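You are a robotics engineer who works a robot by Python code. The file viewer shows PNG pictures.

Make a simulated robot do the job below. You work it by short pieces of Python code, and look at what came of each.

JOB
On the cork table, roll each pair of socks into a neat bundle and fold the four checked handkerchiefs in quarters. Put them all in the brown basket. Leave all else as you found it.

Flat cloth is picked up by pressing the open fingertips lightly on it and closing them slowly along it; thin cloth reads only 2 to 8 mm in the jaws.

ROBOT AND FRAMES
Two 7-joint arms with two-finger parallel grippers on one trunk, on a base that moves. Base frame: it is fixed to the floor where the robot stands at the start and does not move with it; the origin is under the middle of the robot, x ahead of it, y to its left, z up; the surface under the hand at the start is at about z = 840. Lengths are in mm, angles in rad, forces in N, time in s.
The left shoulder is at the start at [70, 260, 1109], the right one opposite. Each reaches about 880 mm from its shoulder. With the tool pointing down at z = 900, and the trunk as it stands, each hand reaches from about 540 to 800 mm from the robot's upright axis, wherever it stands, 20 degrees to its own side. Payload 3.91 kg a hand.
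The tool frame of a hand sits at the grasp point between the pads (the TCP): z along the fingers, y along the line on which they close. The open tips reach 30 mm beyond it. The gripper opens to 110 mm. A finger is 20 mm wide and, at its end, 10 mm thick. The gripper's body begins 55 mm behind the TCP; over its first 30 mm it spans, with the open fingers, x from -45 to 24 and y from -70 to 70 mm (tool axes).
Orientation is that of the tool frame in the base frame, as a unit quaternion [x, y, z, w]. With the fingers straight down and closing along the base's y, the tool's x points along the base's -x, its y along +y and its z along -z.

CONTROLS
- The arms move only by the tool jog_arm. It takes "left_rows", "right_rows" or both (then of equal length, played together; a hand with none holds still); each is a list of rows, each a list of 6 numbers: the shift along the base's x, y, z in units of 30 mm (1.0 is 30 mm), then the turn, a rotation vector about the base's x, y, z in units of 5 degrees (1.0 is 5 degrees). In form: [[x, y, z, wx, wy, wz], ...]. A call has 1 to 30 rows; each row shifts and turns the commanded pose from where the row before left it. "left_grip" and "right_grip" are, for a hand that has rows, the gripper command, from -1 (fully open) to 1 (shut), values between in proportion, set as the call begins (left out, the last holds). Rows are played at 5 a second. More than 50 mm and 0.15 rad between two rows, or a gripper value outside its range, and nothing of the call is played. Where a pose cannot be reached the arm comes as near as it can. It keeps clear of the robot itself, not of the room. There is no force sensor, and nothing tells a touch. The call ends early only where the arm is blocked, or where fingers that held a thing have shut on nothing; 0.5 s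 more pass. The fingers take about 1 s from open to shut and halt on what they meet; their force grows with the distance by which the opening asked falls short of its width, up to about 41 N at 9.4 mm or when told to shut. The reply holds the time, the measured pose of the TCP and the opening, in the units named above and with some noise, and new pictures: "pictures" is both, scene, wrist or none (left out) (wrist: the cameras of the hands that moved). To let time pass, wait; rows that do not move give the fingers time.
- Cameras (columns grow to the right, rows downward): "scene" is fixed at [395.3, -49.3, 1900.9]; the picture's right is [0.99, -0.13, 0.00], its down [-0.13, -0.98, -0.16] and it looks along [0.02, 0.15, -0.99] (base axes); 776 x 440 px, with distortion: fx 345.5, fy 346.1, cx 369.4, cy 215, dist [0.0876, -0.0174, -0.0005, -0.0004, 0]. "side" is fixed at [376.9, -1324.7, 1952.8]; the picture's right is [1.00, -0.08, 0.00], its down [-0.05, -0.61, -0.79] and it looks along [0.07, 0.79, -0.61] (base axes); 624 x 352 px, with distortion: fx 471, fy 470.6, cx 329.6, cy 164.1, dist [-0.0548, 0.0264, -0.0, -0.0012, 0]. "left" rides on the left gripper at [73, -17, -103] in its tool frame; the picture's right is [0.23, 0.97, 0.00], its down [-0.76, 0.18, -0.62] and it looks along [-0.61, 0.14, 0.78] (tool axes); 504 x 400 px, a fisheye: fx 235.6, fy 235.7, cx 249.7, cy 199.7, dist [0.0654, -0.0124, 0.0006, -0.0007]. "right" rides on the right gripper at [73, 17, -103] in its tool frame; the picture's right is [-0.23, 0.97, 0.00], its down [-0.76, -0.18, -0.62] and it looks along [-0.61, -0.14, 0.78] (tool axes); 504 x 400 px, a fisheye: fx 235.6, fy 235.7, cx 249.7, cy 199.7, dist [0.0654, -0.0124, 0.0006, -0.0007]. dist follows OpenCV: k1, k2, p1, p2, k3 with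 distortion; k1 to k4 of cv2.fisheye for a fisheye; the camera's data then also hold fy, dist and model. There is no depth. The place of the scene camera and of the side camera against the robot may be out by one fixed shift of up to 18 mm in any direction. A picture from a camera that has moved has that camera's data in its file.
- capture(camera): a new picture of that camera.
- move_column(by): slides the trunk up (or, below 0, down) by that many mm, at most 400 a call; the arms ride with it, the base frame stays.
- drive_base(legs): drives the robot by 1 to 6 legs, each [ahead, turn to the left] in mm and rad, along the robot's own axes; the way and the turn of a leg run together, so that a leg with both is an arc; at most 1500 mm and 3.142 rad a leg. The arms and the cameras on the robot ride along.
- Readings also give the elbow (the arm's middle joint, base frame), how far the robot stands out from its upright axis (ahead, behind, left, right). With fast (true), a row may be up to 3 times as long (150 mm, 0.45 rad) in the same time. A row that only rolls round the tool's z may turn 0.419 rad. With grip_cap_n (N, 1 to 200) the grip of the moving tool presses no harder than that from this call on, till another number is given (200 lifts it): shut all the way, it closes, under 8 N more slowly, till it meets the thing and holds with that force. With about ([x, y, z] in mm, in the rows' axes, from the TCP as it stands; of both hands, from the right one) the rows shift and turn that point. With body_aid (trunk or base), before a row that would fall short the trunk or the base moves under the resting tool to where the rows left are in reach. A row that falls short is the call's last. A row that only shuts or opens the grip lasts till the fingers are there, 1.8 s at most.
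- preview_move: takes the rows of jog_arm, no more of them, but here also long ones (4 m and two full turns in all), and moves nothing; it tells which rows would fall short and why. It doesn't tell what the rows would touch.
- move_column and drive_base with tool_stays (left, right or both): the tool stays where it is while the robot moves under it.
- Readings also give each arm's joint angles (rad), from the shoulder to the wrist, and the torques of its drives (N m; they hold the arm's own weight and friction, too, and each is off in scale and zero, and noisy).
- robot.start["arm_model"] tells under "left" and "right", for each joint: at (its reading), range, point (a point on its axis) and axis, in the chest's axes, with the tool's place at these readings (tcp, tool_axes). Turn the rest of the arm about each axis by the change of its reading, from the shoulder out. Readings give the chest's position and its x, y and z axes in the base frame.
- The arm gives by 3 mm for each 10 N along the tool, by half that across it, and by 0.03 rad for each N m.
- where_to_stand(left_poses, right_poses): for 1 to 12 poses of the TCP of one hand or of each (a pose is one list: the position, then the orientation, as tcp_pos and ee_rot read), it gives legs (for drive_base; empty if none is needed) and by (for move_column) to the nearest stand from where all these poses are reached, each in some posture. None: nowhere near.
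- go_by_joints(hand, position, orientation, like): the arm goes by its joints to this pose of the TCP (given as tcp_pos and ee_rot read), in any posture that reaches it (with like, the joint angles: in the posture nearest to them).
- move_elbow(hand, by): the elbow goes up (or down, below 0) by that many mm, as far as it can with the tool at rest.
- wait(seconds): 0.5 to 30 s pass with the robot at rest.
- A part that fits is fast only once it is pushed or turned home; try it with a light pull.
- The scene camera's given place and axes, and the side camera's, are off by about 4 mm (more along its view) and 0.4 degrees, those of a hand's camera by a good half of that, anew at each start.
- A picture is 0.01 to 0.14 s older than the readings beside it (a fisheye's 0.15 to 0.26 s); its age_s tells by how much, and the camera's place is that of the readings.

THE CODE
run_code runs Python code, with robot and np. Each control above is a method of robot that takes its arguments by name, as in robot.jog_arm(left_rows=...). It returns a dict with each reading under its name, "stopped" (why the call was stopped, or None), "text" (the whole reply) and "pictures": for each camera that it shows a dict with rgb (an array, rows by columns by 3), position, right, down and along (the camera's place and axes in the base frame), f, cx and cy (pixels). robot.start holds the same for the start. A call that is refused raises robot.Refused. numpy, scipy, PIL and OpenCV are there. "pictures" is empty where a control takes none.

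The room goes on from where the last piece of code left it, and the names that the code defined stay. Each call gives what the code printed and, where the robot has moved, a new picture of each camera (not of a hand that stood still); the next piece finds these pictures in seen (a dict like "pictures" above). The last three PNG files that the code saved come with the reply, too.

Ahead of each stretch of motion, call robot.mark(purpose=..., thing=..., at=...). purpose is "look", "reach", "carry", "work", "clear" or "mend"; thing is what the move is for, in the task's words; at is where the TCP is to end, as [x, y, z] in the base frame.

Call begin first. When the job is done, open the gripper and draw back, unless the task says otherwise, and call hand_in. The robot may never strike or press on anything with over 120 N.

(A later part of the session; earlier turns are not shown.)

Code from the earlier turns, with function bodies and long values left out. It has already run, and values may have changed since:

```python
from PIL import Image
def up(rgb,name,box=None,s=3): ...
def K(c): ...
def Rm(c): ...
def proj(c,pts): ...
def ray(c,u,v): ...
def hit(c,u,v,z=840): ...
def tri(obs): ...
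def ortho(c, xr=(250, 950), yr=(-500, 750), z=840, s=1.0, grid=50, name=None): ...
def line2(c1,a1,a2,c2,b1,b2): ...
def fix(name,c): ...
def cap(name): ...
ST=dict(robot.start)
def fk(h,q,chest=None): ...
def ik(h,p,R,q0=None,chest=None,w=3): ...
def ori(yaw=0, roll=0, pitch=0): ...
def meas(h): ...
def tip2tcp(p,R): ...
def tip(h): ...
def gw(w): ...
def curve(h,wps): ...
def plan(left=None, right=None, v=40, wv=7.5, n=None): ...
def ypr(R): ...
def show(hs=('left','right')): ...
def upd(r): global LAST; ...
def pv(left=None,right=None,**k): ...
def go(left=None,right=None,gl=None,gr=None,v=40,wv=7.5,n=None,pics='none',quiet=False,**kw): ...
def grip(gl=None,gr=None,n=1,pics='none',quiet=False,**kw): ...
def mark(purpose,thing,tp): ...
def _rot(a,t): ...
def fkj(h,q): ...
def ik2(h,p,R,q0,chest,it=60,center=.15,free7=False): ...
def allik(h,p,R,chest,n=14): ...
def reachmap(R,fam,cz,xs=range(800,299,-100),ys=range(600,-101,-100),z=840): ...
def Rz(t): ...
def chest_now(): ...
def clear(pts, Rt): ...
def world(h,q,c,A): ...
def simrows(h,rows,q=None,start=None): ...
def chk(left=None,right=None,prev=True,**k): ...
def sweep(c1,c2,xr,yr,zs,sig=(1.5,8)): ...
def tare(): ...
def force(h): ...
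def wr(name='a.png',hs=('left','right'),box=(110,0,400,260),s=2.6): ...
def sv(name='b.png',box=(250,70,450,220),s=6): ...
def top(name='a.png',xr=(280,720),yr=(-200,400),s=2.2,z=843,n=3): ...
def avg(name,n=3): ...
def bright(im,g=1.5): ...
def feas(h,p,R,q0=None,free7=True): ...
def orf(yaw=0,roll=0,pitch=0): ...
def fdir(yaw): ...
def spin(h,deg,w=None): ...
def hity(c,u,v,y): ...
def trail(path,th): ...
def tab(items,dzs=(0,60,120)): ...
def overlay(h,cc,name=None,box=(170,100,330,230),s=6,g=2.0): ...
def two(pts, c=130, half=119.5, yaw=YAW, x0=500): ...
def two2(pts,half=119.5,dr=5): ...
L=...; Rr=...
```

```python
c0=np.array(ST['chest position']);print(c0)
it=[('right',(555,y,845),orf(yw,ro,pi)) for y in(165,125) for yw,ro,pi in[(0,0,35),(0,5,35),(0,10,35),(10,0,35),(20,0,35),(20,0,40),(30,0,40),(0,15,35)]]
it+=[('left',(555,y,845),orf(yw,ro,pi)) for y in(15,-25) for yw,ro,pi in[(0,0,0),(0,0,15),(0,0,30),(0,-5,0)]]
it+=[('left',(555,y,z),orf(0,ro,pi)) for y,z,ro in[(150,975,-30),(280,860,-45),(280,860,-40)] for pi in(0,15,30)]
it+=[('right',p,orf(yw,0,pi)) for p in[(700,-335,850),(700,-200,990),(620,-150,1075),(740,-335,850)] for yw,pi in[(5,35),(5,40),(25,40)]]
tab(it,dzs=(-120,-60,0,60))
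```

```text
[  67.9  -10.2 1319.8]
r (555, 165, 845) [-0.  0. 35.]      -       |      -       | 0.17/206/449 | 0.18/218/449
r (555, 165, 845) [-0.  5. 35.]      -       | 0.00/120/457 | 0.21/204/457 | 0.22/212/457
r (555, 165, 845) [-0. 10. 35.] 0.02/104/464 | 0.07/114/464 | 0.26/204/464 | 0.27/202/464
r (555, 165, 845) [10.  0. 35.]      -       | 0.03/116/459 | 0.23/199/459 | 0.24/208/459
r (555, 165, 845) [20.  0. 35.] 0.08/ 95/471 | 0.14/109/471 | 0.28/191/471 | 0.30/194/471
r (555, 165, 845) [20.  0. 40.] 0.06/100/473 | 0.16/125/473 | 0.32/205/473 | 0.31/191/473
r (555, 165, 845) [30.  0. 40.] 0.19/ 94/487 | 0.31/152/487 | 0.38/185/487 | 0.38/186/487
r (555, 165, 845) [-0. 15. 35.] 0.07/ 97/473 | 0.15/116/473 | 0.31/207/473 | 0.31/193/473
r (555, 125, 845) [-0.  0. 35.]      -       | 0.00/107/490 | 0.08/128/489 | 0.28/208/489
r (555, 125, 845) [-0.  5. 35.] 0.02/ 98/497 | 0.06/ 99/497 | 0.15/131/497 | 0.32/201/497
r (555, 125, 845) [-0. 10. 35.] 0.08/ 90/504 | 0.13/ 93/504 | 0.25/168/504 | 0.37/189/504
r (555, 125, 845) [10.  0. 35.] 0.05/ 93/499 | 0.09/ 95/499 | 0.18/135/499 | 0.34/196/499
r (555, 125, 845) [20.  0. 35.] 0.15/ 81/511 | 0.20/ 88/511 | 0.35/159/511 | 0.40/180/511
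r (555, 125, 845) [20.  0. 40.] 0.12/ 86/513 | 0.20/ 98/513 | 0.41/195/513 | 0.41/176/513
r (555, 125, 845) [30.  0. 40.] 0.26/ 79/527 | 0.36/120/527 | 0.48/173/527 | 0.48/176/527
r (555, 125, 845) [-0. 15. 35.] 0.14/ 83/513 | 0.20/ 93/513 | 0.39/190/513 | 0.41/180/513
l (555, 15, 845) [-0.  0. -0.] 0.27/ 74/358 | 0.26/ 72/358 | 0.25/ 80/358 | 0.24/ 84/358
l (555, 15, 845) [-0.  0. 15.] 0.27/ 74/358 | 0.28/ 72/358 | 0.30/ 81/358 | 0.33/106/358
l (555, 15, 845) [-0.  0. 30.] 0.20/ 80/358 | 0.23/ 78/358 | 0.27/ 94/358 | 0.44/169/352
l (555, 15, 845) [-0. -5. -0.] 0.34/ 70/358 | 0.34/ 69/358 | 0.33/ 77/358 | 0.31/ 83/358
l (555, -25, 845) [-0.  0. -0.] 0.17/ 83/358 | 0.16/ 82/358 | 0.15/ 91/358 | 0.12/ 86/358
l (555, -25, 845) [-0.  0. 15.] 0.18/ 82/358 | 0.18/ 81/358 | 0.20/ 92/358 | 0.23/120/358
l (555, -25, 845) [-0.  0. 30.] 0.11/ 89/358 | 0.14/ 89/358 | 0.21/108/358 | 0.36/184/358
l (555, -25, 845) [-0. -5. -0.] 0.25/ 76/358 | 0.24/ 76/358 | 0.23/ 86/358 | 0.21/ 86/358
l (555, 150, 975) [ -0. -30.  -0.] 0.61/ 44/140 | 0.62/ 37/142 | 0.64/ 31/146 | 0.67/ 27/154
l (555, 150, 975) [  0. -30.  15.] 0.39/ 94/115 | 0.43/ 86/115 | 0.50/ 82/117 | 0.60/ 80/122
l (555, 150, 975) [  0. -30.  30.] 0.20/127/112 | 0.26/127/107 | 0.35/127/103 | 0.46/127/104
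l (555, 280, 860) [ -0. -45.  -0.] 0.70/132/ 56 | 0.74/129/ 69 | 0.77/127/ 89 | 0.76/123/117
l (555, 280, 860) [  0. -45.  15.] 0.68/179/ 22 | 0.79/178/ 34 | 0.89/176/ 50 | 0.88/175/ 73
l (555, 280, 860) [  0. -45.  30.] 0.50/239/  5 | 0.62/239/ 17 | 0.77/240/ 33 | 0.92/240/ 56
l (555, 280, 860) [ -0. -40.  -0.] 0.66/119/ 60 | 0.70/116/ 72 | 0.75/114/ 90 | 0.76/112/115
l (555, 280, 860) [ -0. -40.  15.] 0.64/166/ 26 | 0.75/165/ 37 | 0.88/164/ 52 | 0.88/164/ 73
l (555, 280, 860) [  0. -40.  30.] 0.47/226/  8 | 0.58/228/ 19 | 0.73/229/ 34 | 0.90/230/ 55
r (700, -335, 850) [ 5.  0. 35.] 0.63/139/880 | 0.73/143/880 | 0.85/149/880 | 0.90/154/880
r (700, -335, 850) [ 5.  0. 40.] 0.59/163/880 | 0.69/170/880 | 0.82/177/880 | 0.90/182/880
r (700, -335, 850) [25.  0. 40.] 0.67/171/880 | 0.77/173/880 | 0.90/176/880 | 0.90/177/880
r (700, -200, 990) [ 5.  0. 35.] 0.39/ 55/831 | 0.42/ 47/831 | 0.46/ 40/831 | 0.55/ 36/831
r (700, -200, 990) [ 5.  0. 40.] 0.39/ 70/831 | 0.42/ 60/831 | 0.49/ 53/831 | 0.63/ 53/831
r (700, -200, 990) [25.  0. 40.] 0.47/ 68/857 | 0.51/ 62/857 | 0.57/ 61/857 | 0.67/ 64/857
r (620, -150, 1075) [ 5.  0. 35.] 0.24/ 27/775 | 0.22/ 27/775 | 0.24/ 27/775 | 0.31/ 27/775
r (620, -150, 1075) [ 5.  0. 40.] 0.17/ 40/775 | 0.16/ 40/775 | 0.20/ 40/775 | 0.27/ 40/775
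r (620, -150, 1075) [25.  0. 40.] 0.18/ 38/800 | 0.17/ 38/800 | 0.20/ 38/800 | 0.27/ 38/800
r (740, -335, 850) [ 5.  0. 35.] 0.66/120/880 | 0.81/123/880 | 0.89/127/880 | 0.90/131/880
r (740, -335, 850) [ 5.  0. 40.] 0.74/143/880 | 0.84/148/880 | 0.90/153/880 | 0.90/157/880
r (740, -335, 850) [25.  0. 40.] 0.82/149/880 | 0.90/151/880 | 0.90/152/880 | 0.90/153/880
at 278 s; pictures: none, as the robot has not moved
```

```python
RL=orf(-1.7,-7,26);RR=orf(-1.7,12,26)
go(left=[((504,274.5,850),RL)],right=[((497.5,35,850),RR)],v=15)
wr('a.png',box=(40,0,464,260),s=1.9)
mark('clear','yellow handkerchief',(504,300,870))
grip(gl=16,gr=16)
wr('b.png',box=(40,0,464,260),s=1.9)
```

```text
left tip [503.  275.2 849.7] cmd [504.  274.5 850. ] ypr [178.5   7.2 -25.8] w 2.0 q [ 1.37  0.77 -2.17  2.07 -0.5  -0.77 -0.74] elb [362.0, 529.0, 1243.0] tq [17.21, 2.38, 6.64, 3.1, 0.8, -0.56, -0.01]
right tip [497.2  34.5 850. ] cmd [497.5  35.  850. ] ypr [178.2 -12.2 -26.1] w 2.0 q [ 1.36 -0.08 -2.14  1.88 -1.16 -0.85  0.58] elb [521.0, -169.0, 1226.0] tq [14.74, -0.09, 2.07, 1.45, -0.36, -0.22, -0.01]
left tip [503.1 275.4 849.4] cmd [504.  274.5 850. ] ypr [178.5   7.2 -25.8] w 16.0 q [ 1.36  0.77 -2.17  2.07 -0.5  -0.76 -0.74] elb [362.0, 529.0, 1243.0] tq [17.56, 1.88, 6.23, 3.74, 0.73, -0.38, -0.06]
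right tip [497.3  34.6 849.8] cmd [497.5  35.  850. ] ypr [178.2 -12.2 -26.1] w 16.0 q [ 1.36 -0.08 -2.14  1.88 -1.16 -0.85  0.58] elb [521.0, -169.0, 1226.0] tq [14.79, -0.06, 2.45, 1.84, -0.4, -0.2, 0.02]
at 279 s; pictures: scene, right, left, side, a.png, b.png
```

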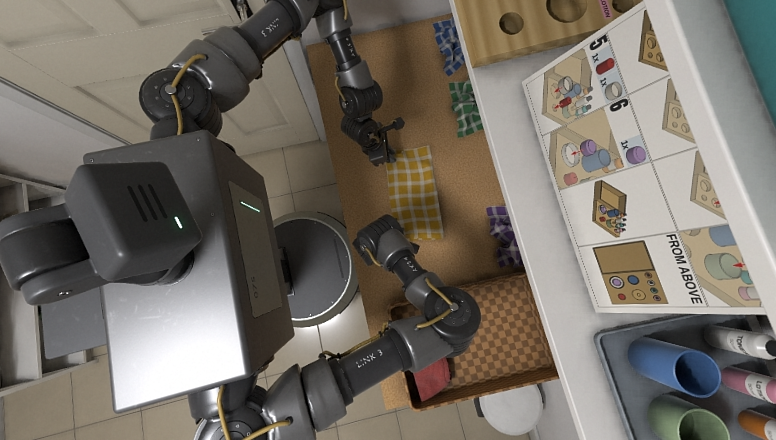

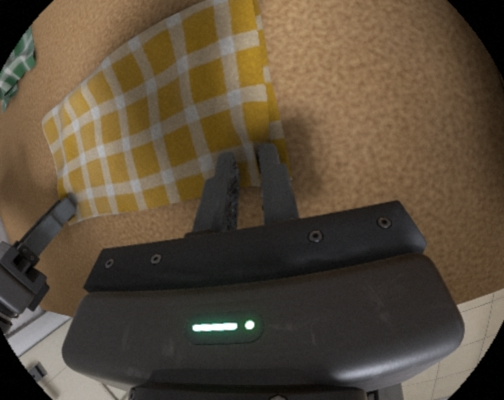

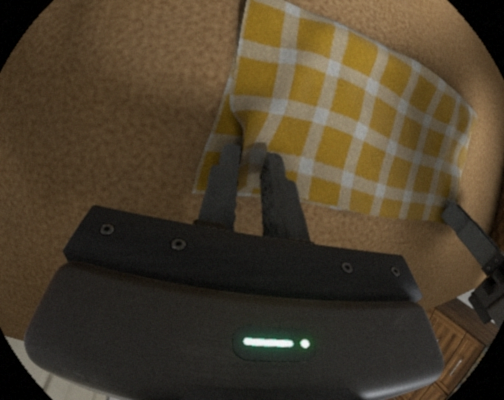

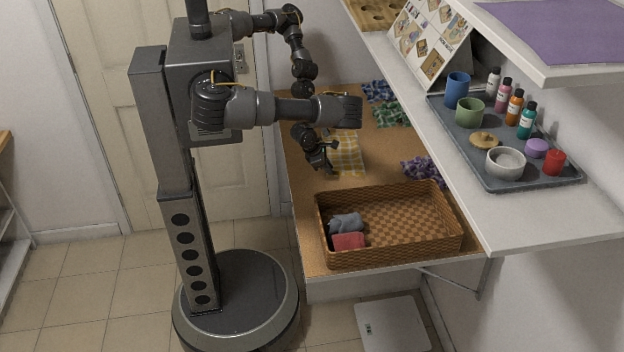

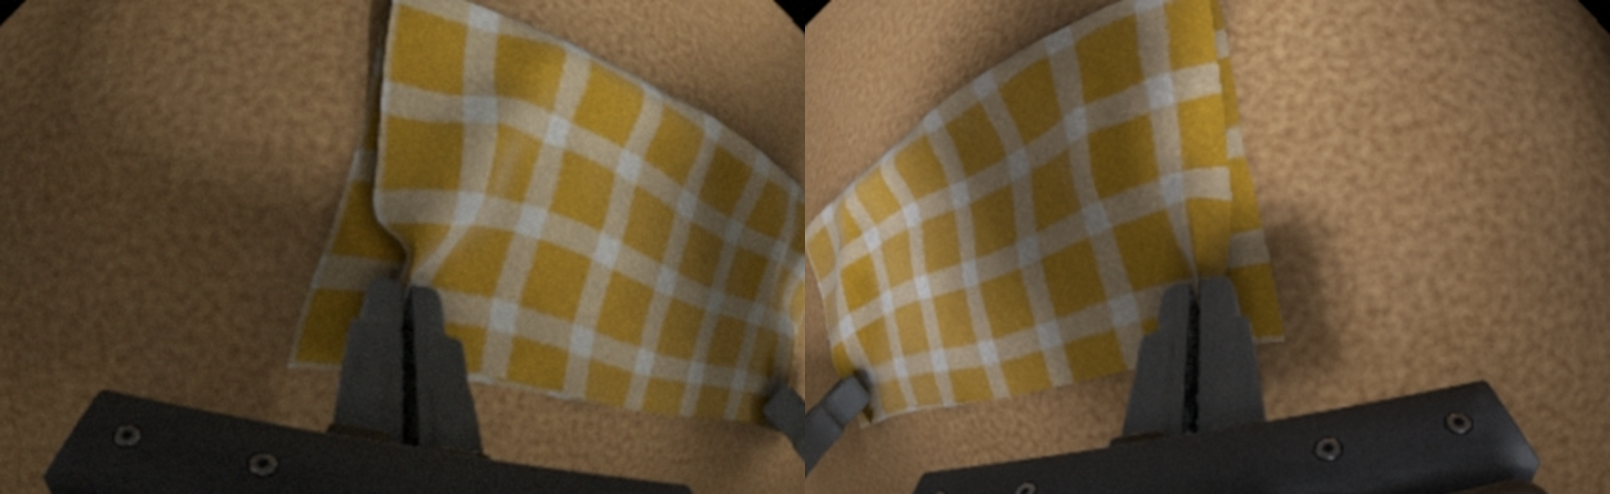

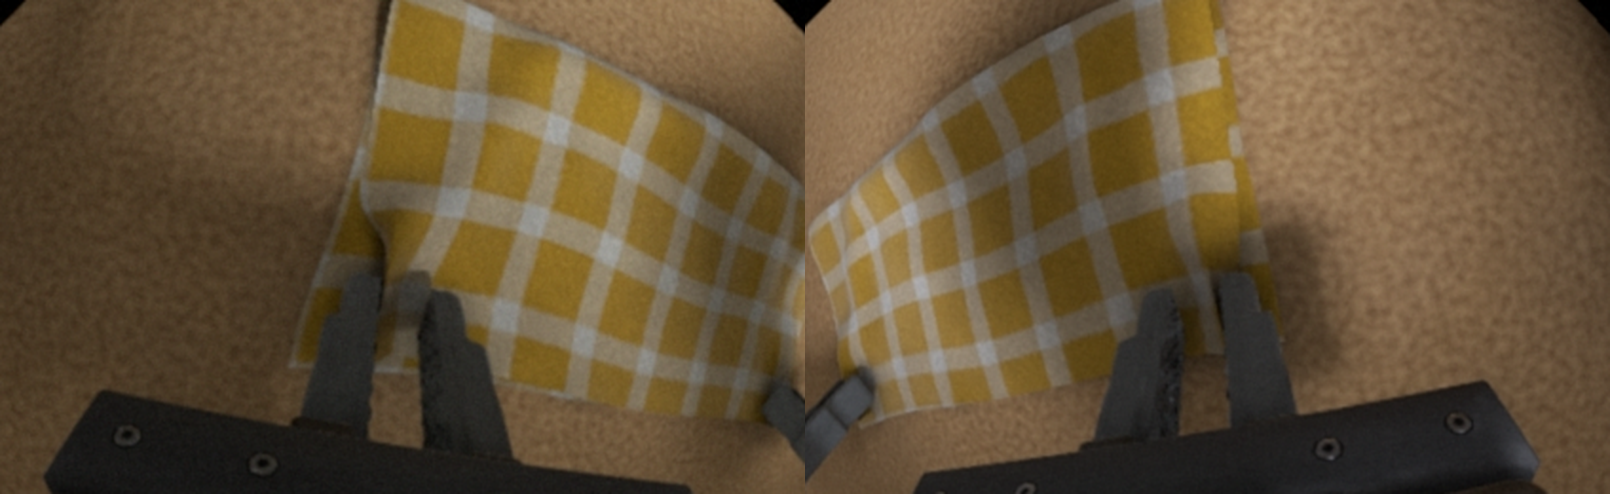

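```python
L=[((504,297,852),RL),((510,304,885),orf(-1.7,-7,22)),((530,200,920),orf(-1.7,-4,12)),((548,15,900),orf(-1.7,0,0))]
Rr=[((497,20,854),RR),((500,0,900),RR),((515,-110,1000),orf(0,12,28)),((520,-165,1020),orf(0,12,30))]
if chk(left=L,right=Rr,v=35):
    mark('reach','yellow handkerchief',(548,15,900))
    go(left=L,right=Rr,gl=30,gr=30,v=35)
    top('a.png',xr=(420,700),yr=(-60,360),s=2.6)
    cl=avg('left',3);ortho(cl,(440,660),(-60,160),842,4,grid=20,name='b.png')
```

```text
sim left 13 rows err 0 margin 0.27 shelf 63 wall 71 q [ 1.54 -0.13 -2.01  1.42 -1.13  0.03 -0.15] elb [ 487.  220. 1294.]
 sim right 13 rows err 22 margin 0.00 shelf 53 wall 608 q [ 1.87  0.43 -2.25  2.51 -1.13 -0.83  0.61] elb [ 521. -359. 1406.]
right hand would fall short: row 11 (row 11: joint 3, 4 at its end (1 is at the shoulder); short by 10.0 mm and 0.017 rad; the last pose is in reach with the trunk moved by 50.0 mm; with body_aid the robot looks for a place from which the rows are in reach)
at 279 s; pictures: scene, side
```

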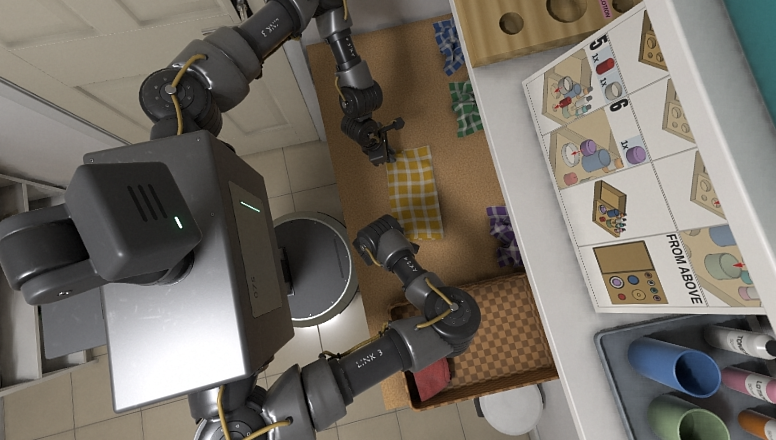

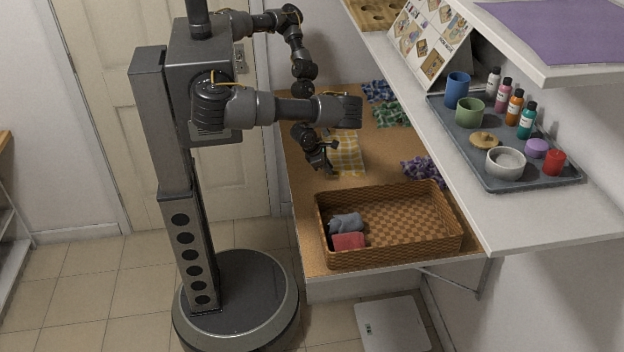

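```python
Rr=[((497,20,854),RR),((502,0,895),RR),((560,-100,965),orf(0,14,27)),((595,-140,985),orf(0,16,28))]
if chk(left=L,right=Rr,v=35):
    mark('reach','yellow handkerchief',(548,15,900))
    go(left=L,right=Rr,gl=30,gr=30,v=35)
    top('a.png',xr=(420,700),yr=(-60,360),s=2.6)
    cl=avg('left',3);ortho(cl,(440,660),(-60,160),842,4,grid=20,name='b.png')
```

```text
sim left 13 rows err 0 margin 0.27 shelf 62 wall 71 q [ 1.54 -0.13 -2.01  1.42 -1.13  0.03 -0.14] elb [ 487.  220. 1295.]
 sim right 13 rows err 0 margin 0.22 shelf 53 wall 608 q [ 1.65  0.64 -2.02  2.22 -0.93 -0.68  0.01] elb [ 504. -432. 1331.]
left tip [546.8  15.5 899.4] cmd [548.  15. 900.] ypr [178.6  -0.2   0.2] w 30.0 q [ 1.52 -0.12 -1.97  1.42 -1.18  0.01 -0.16] elb [487.0, 223.0, 1286.0] tq [23.2, 0.71, 7.26, 0.38, 0.09, -0.23, 0.06]
right tip [ 594.4 -140.7  984.9] cmd [ 595. -140.  985.] ypr [-179.7  -15.9  -28.3] w 30.0 q [ 1.64  0.65 -1.99  2.22 -0.96 -0.69  0.01] elb [502.0, -434.0, 1325.0] tq [15.29, 1.03, 2.79, 0.97, 0.11, -0.23, -0.02]
at 282 s; pictures: scene, right, left, side, a.png, b.png
```

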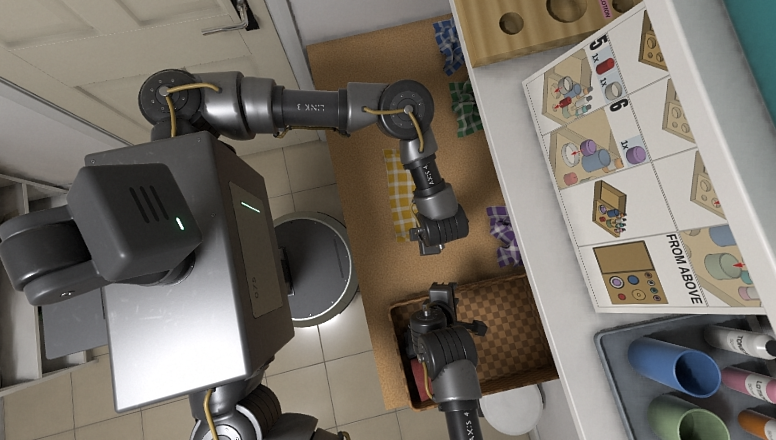

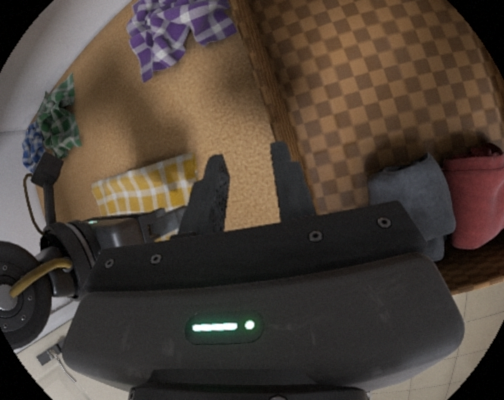

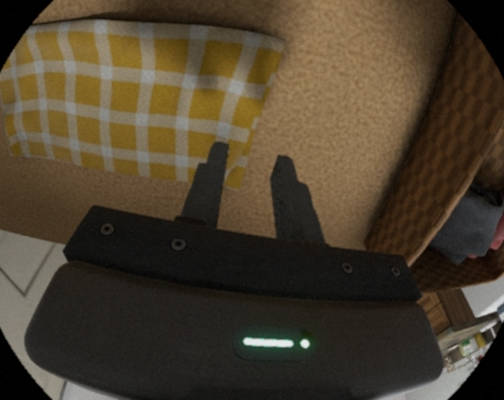

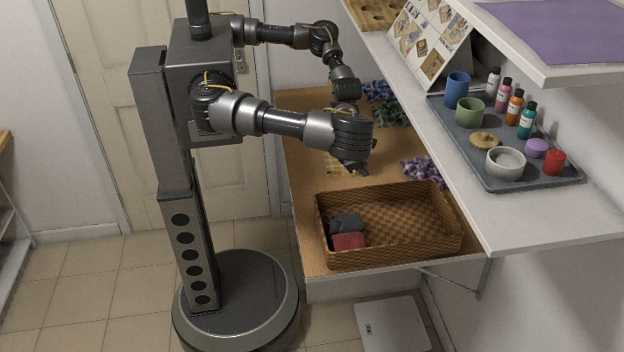

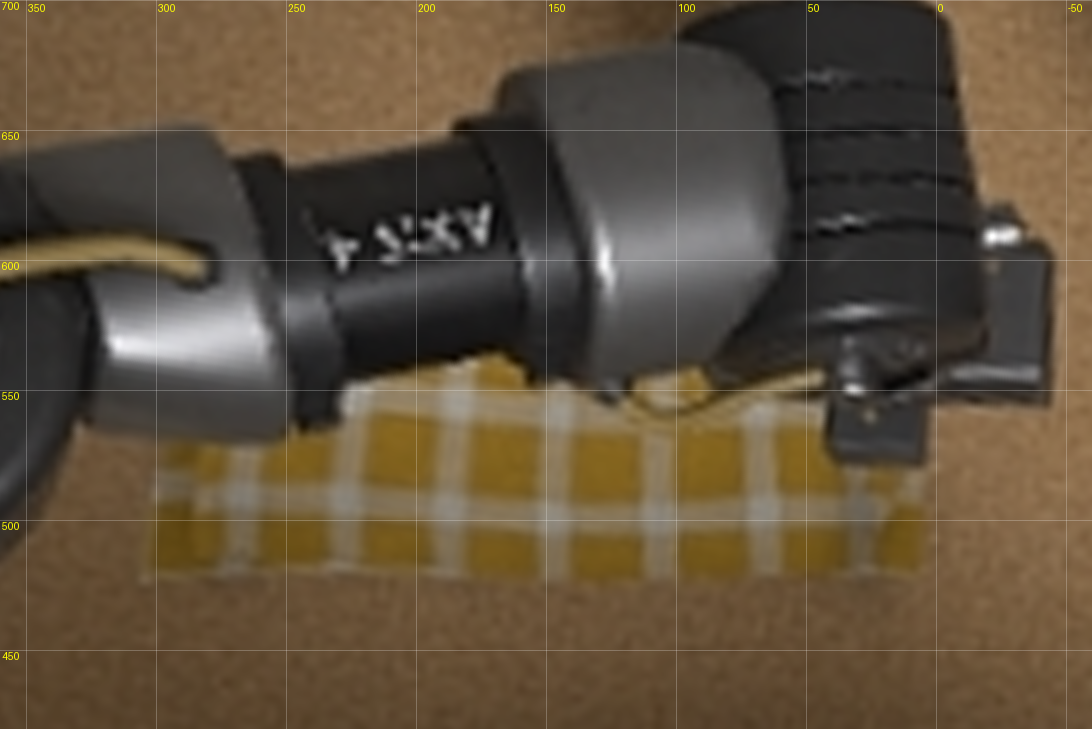

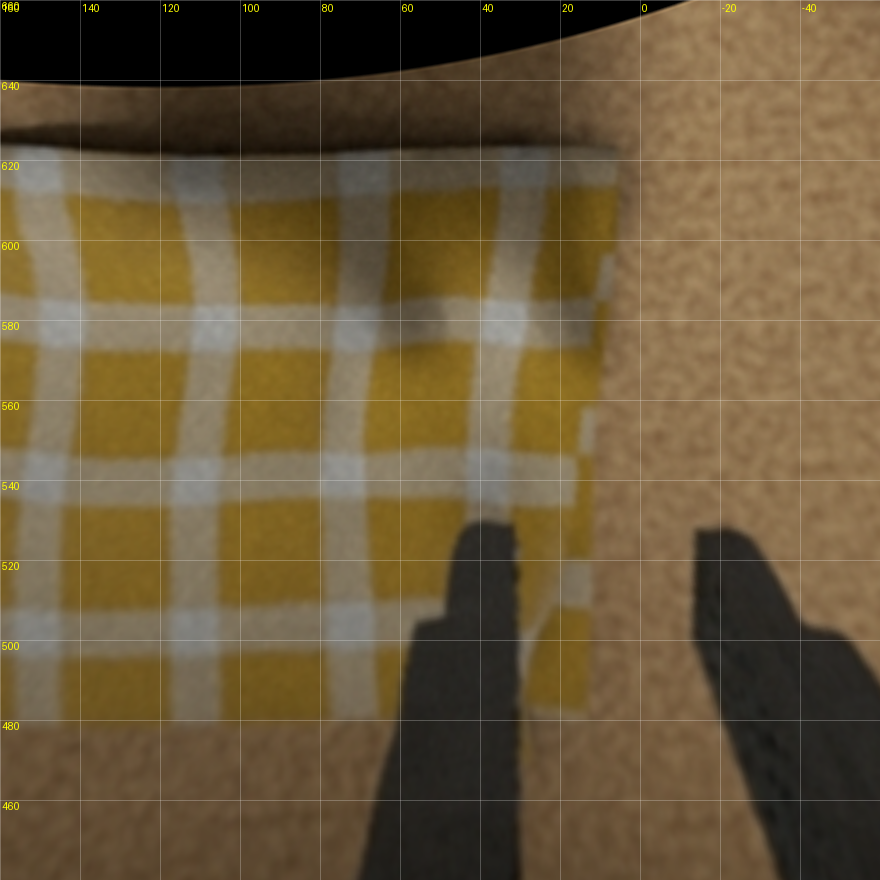

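```python
cl=avg('left',5);cr=avg('right',5);cs=avg('side',5);ct=avg('scene',5)
a=Image.fromarray(bright(cl['rgb'],1.4)).crop((170,110,280,210)).resize((770,700),Image.LANCZOS)
b=Image.fromarray(bright(cl['rgb'],1.4)).crop((0,70,110,170)).resize((770,700),Image.LANCZOS)
Image.fromarray(np.hstack([np.array(b),np.array(a)])).save('a.png')
up(bright(cs['rgb'],1.3),'b.png',(310,140,380,190),14)
ortho(ct,(440,560),(220,340),843,7,grid=20,name='c.png');
```

```text
at 282 s; pictures: a.png, b.png, c.png
```

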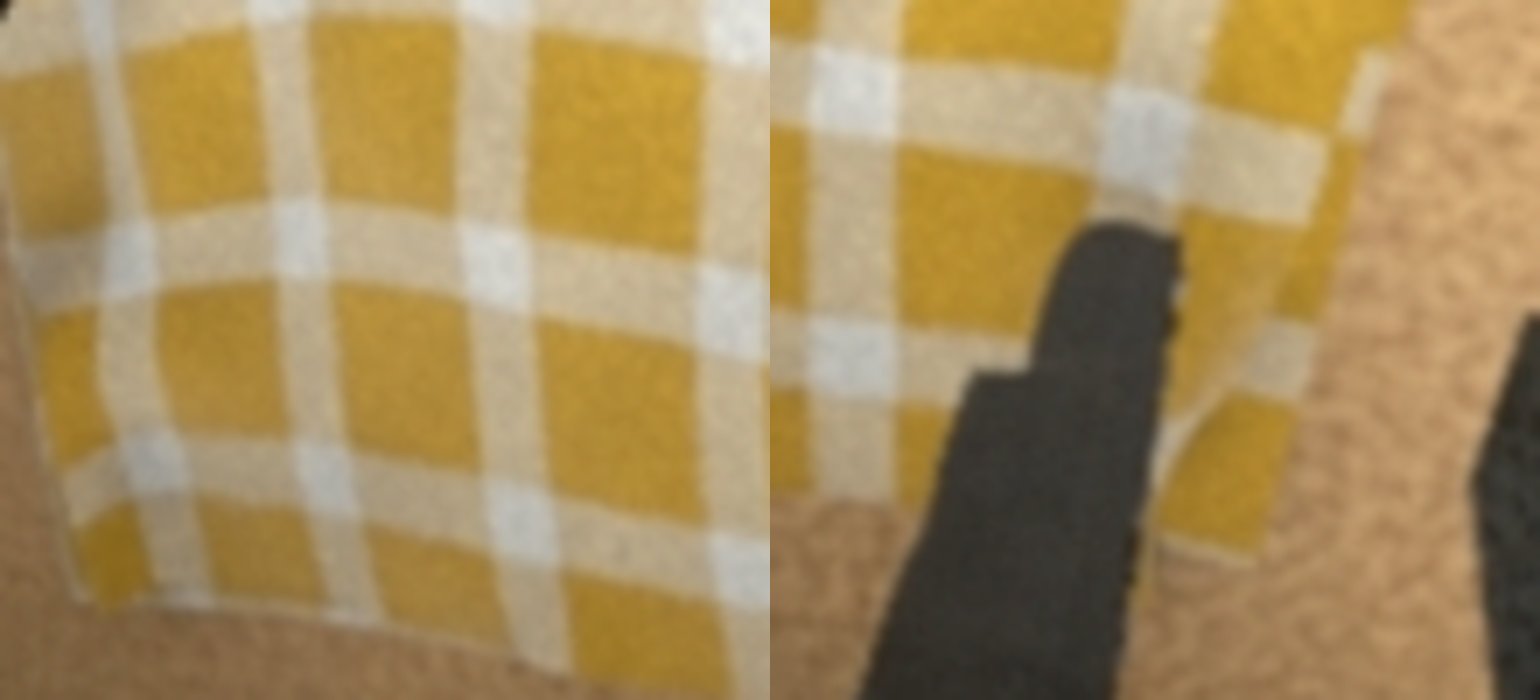

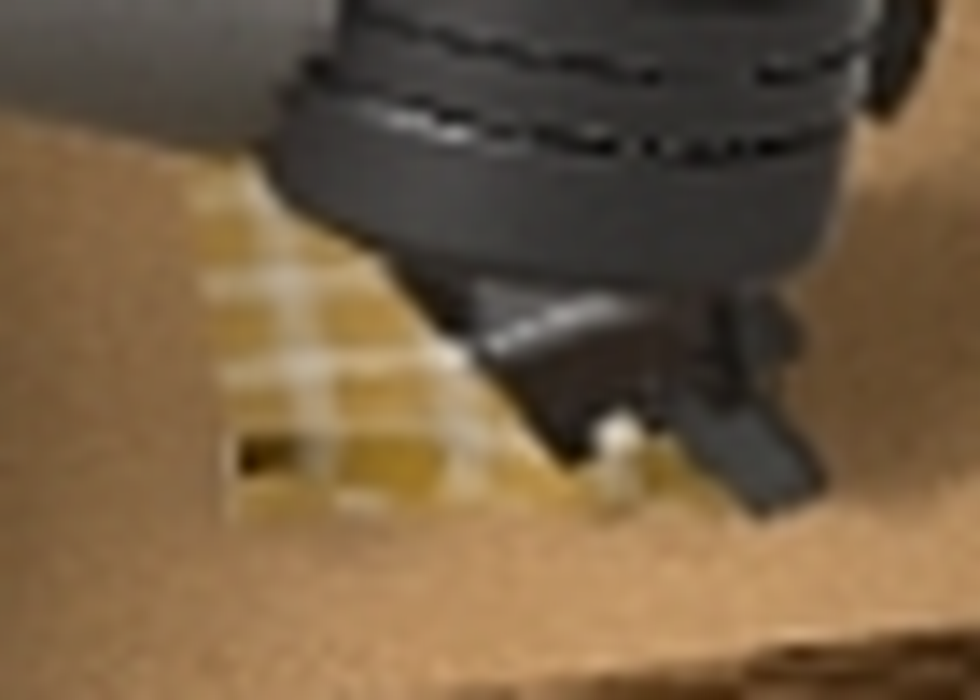

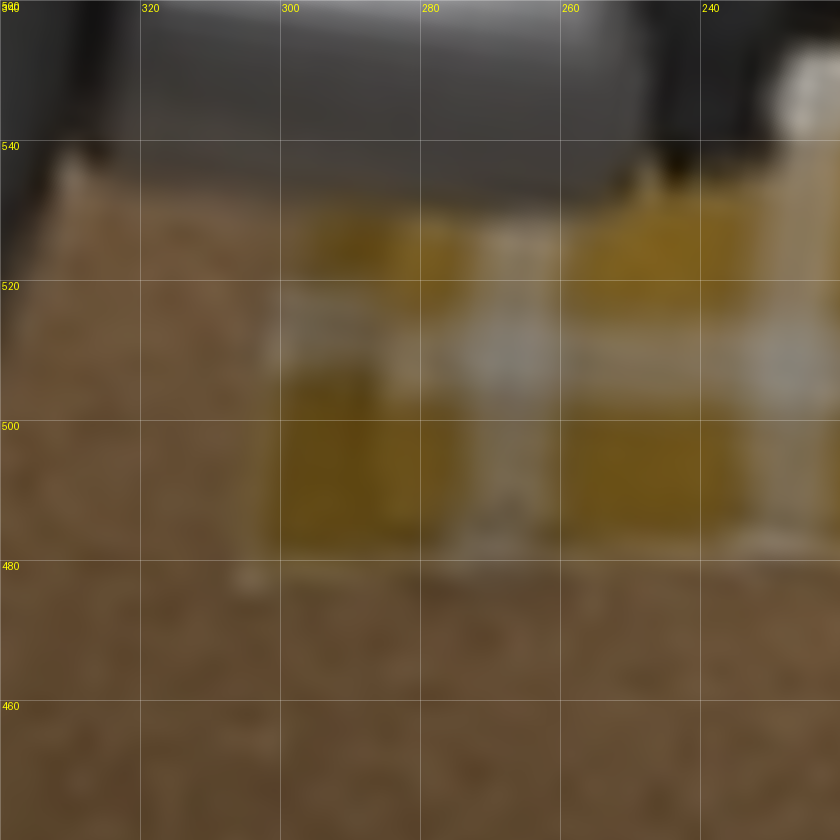

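```python
RV=orf(-1.7,0,0)
L=[((505,62,872),RV),((494,64,847),RV),((494,44,844.5),RV),((495,32,844.5),RV),((515,26,862),RV),((548,25,866),RV)]
if chk(left=L,v=18):
    mark('work','yellow handkerchief',(548,25,866))
    go(left=L,v=18)
    cl=avg('left',3);ortho(cl,(440,660),(-60,160),842,4,grid=20,name='b.png');sv('a.png',(310,140,380,190),12)
```

```text
sim left 12 rows err 0 margin 0.29 shelf 66 wall 358 q [ 1.48 -0.11 -2.04  1.38 -1.1  -0.01 -0.19] elb [ 485.  225. 1268.]
left tip [547.3  25.6 865.3] cmd [548.  25. 866.] ypr [ 1.786e+02 -1.000e-01  2.000e-01] w 30.0 q [ 1.45 -0.11 -2.01  1.37 -1.13 -0.03 -0.21] elb [484.0, 227.0, 1263.0] tq [22.72, -0.92, 6.59, 0.32, 0.06, -0.22, -0.03]
at 285 s; pictures: scene, left, side, b.png, a.png
```

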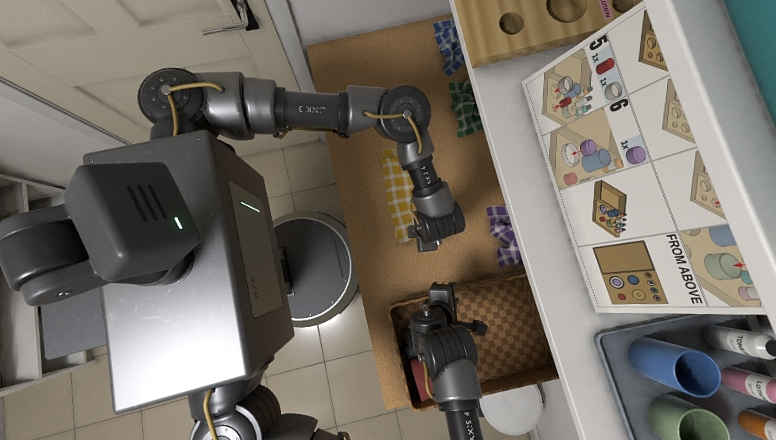

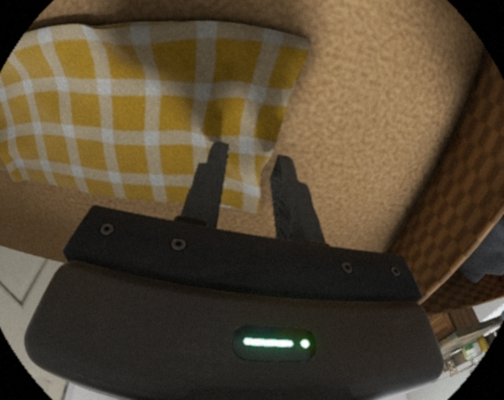

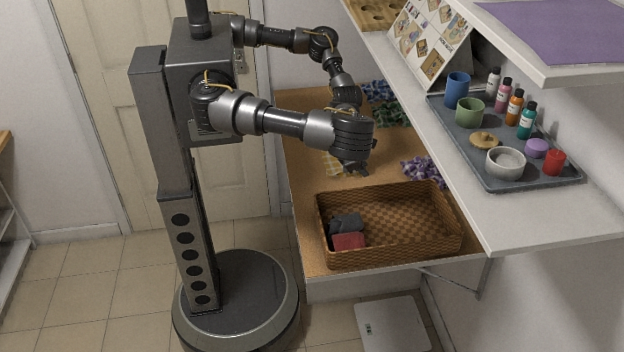

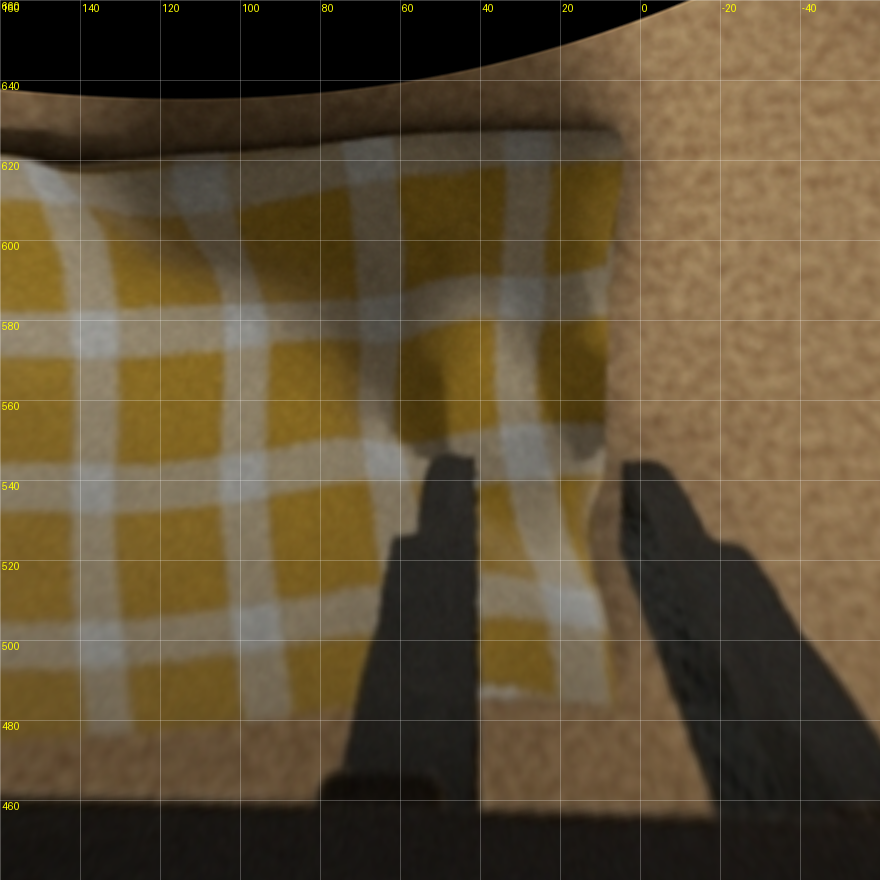

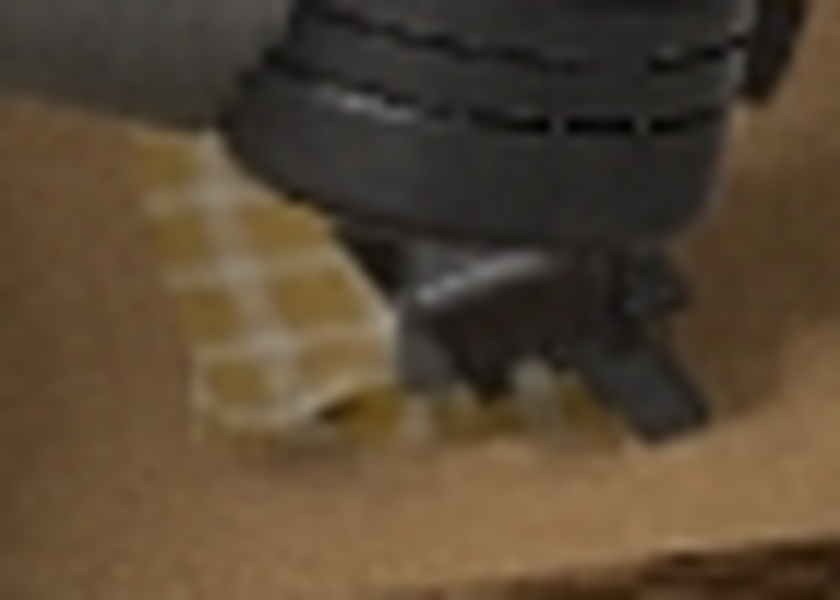

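```python
cl=avg('left',6);cr=avg('right',6);cs=avg('side',8);ct=avg('scene',5)
up(bright(cl['rgb'],1.4),'a.png',(190,90,320,230),6)
up(bright(cs['rgb'],1.3),'b.png',(315,155,355,185),28)
a=ortho(ct,(440,660),(-40,340),843,2.2,grid=20);b=ortho(cl,(440,660),(-40,340),843,2.2,grid=20)
Image.fromarray(np.vstack([a,b])).save('c.png')
```

```text
at 285 s; pictures: a.png, b.png, c.png
```

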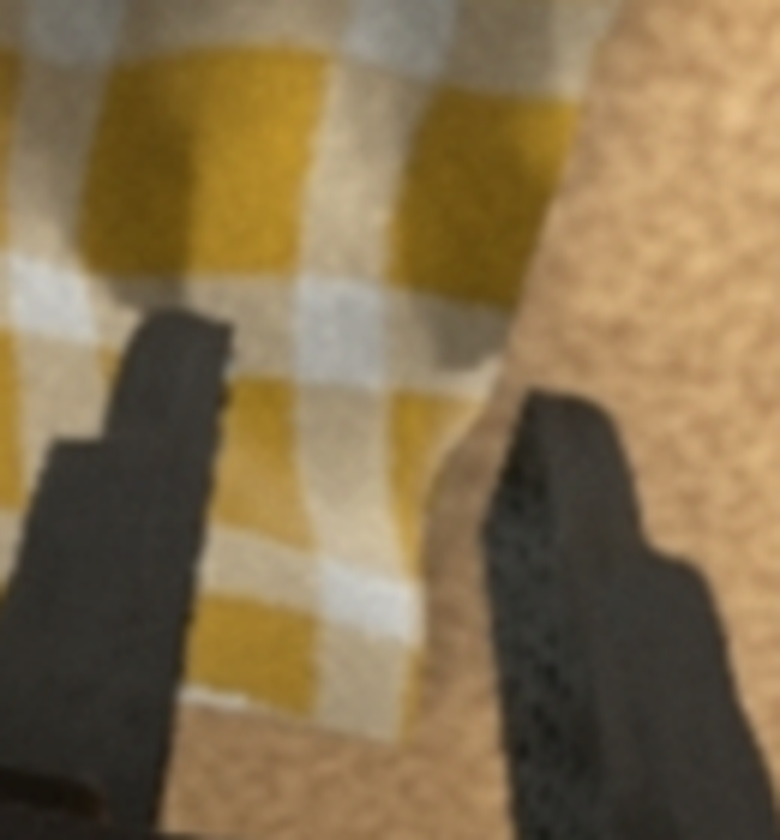

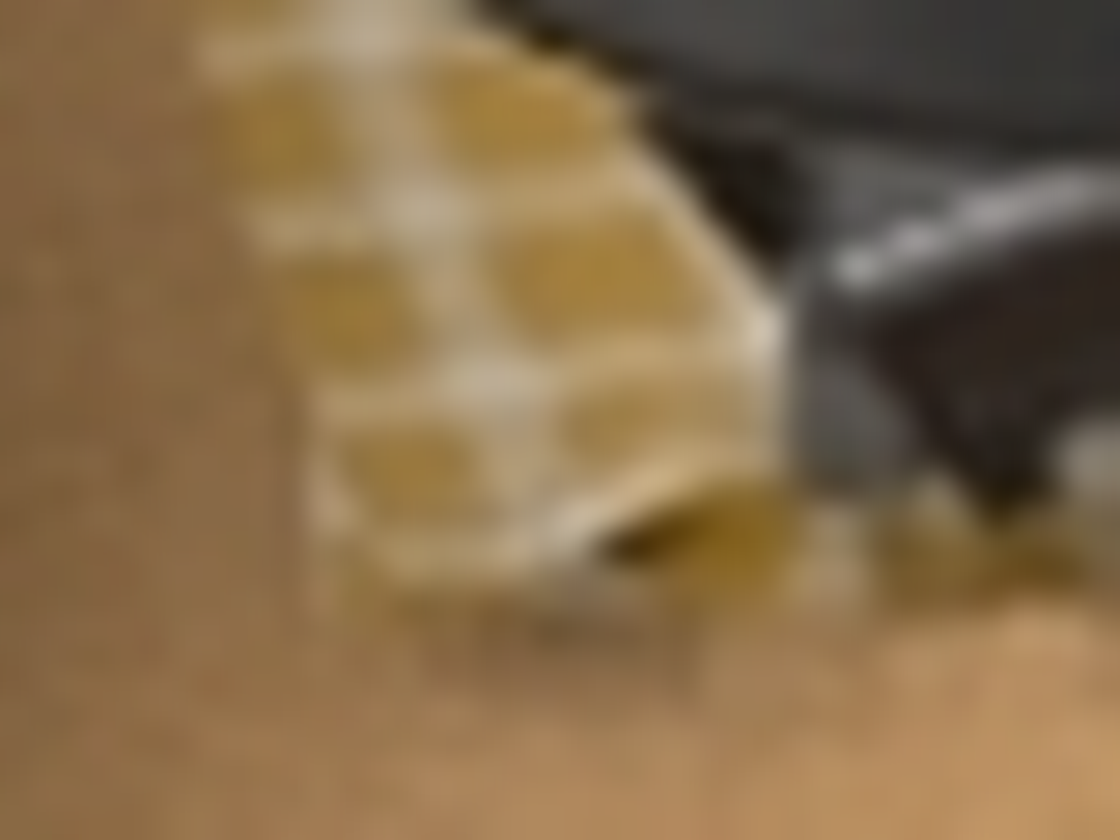

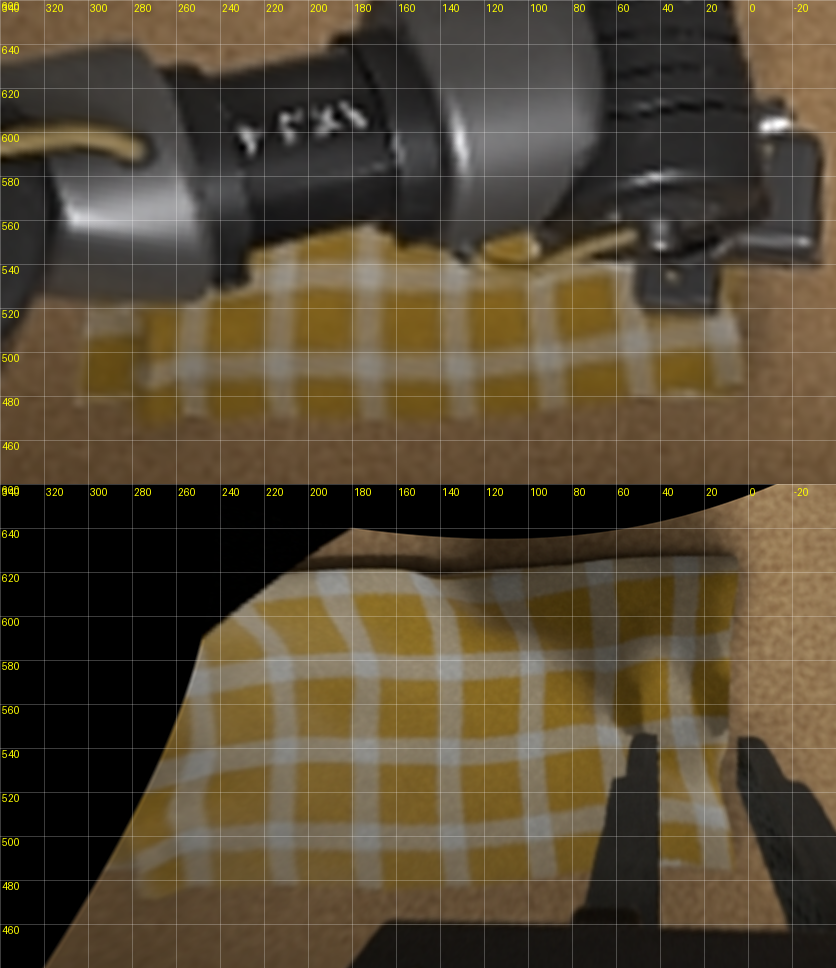

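```python
RV=orf(-1.7,2,0)
mark('work','yellow handkerchief',(555,40,839))
go(left=[((554,19,855),RV),((555,19,838.5),RV)],v=15)
wr('a.png',hs=('left',),box=(130,20,380,230),s=3.5)
go(left=[((555,25,838.5),RV)],gl=22,n=1)
go(left=[((555,31.5,838.5),RV)],gl=13,n=1)
wr('b.png',hs=('left',),box=(130,20,380,230),s=3.5)
```

```text
left tip [554.   19.3 840.3] cmd [555.   19.  838.5] ypr [178.6  -2.2   0. ] w 30.0 q [ 1.41 -0.18 -2.06  1.23 -1.12 -0.01 -0.26] elb [478.0, 201.0, 1246.0] tq [19.33, -1.29, 5.27, 0.22, -0.04, -0.09, 0.01]
left tip [554.   25.1 840.4] cmd [555.   25.  838.5] ypr [ 1.784e+02 -2.200e+00 -1.000e-01] w 21.6 q [ 1.41 -0.16 -2.06  1.25 -1.12 -0.02 -0.26] elb [479.0, 207.0, 1246.0] tq [20.1, -1.01, 4.6, -0.02, 0.01, -0.19, 0.0]
STOPPED stopped in row 1 (left hand): the held thing left the tool; the commanded pose is now the measured one time: 288.9
left_tcp_pos: [553.9, 29.2, 871.0]
left_ee_rot: [1.0, -0.016, 0.001, -0.019]
left_gripper_width: 11.8
left_joint angles: [1.414, -0.145, -2.056, 1.269, -1.121, -0.028, -0.258]
left_joint torques: [22.5, -0.25, 6.25, -0.01, -0.07, -0.34, -0.07]
left_elbow: [480.0, 213.0, 1247.0]
right_tcp_pos: [580.4, -147.9, 1010.0]
right_ee_rot: [0.961, -0.031, 0.242, -0.135]
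right_gripper_width: 30.0
right_joint angles: [1.628, 0.653, -1.988, 2.22, -0.951, -0.691, -0.002]
right_joint torques: [15.63, 0.96, 2.97, 0.52, 0.11, -0.14, -0.01]
right_elbow: [502.0, -434.0, 1325.0]
left joints allow a tu
left tip [554.   30.3 841. ] cmd [554.   30.3 841. ] ypr [ 1.782e+02 -2.200e+00 -1.000e-01] w 11.8 q [ 1.41 -0.14 -2.06  1.27 -1.12 -0.03 -0.26] elb [480.0, 213.0, 1247.0] tq [22.5, -0.25, 6.25, -0.01, -0.07, -0.34, -0.07]
Traceback (most recent call last):
  File "code97", line 6, in <module>
    go(left=[((555,31.5,838.5),RV)],gl=13,n=1)
    ~~^^^^^^^^^^^^^^^^^^^^^^^^^^^^^^^^^^^^^^^^
  File "code4", line 99, in go
    show(o.keys());raise RuntimeError('stopped')
                   ^^^^^^^^^^^^^^^^^^^^^^^^^^^^^
RuntimeError: stopped
at 289 s; pictures: scene, left, side, a.png
```

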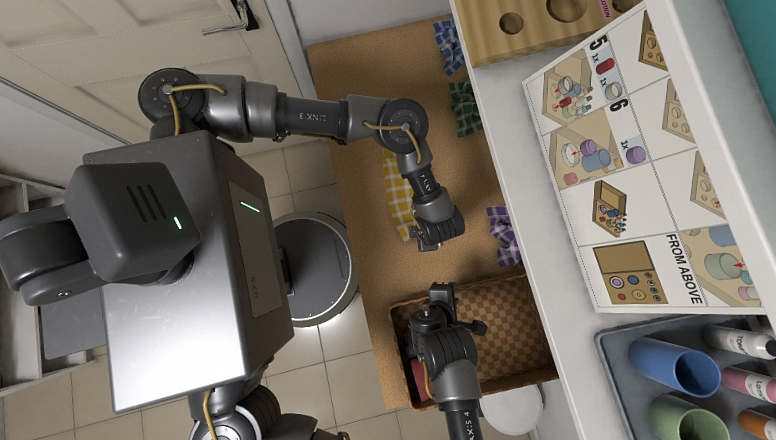

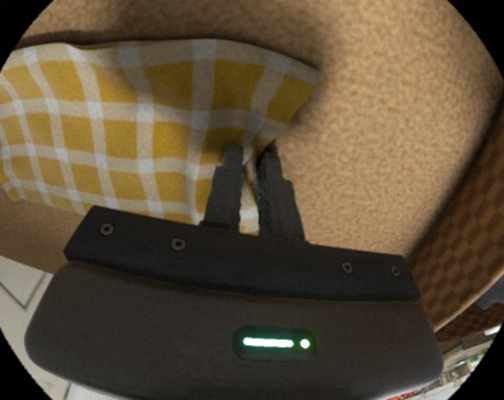

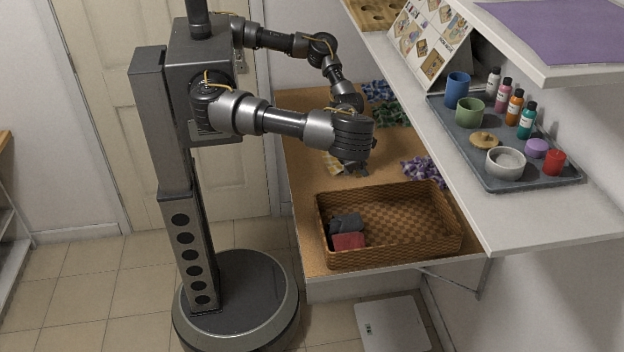

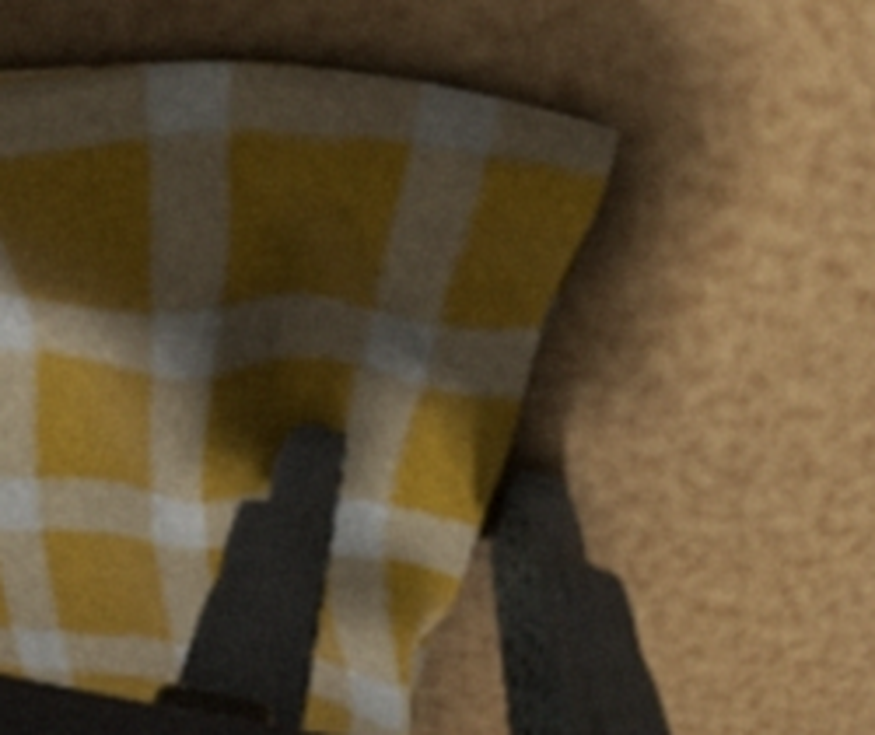

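```python
wr('a.png',hs=('left',),box=(130,20,380,230),s=3.5)
RV=orf(-1.7,2,0)
try:
    go(left=[((555,37,839),RV)],gl=0,n=1,grip_cap_n=15)
except RuntimeError: pass
wr('b.png',hs=('left',),box=(130,20,380,230),s=3.5)
cl=avg('left',3);ct=avg('scene',3)
a=ortho(ct,(440,660),(-40,340),843,2.2,grid=20);b=ortho(cl,(440,660),(-40,340),843,2.2,grid=20)
Image.fromarray(np.vstack([a,b])).save('c.png')
```

```text
left tip [554.2  37.3 841. ] cmd [555.  37. 839.] ypr [ 1.783e+02 -2.200e+00 -1.000e-01] w 2.1 q [ 1.41 -0.13 -2.06  1.28 -1.12 -0.03 -0.26] elb [481.0, 219.0, 1248.0] tq [20.24, -0.68, 5.52, -0.36, 0.38, -0.75, -0.03]
at 290 s; pictures: scene, left, side, a.png, b.png, c.png
```

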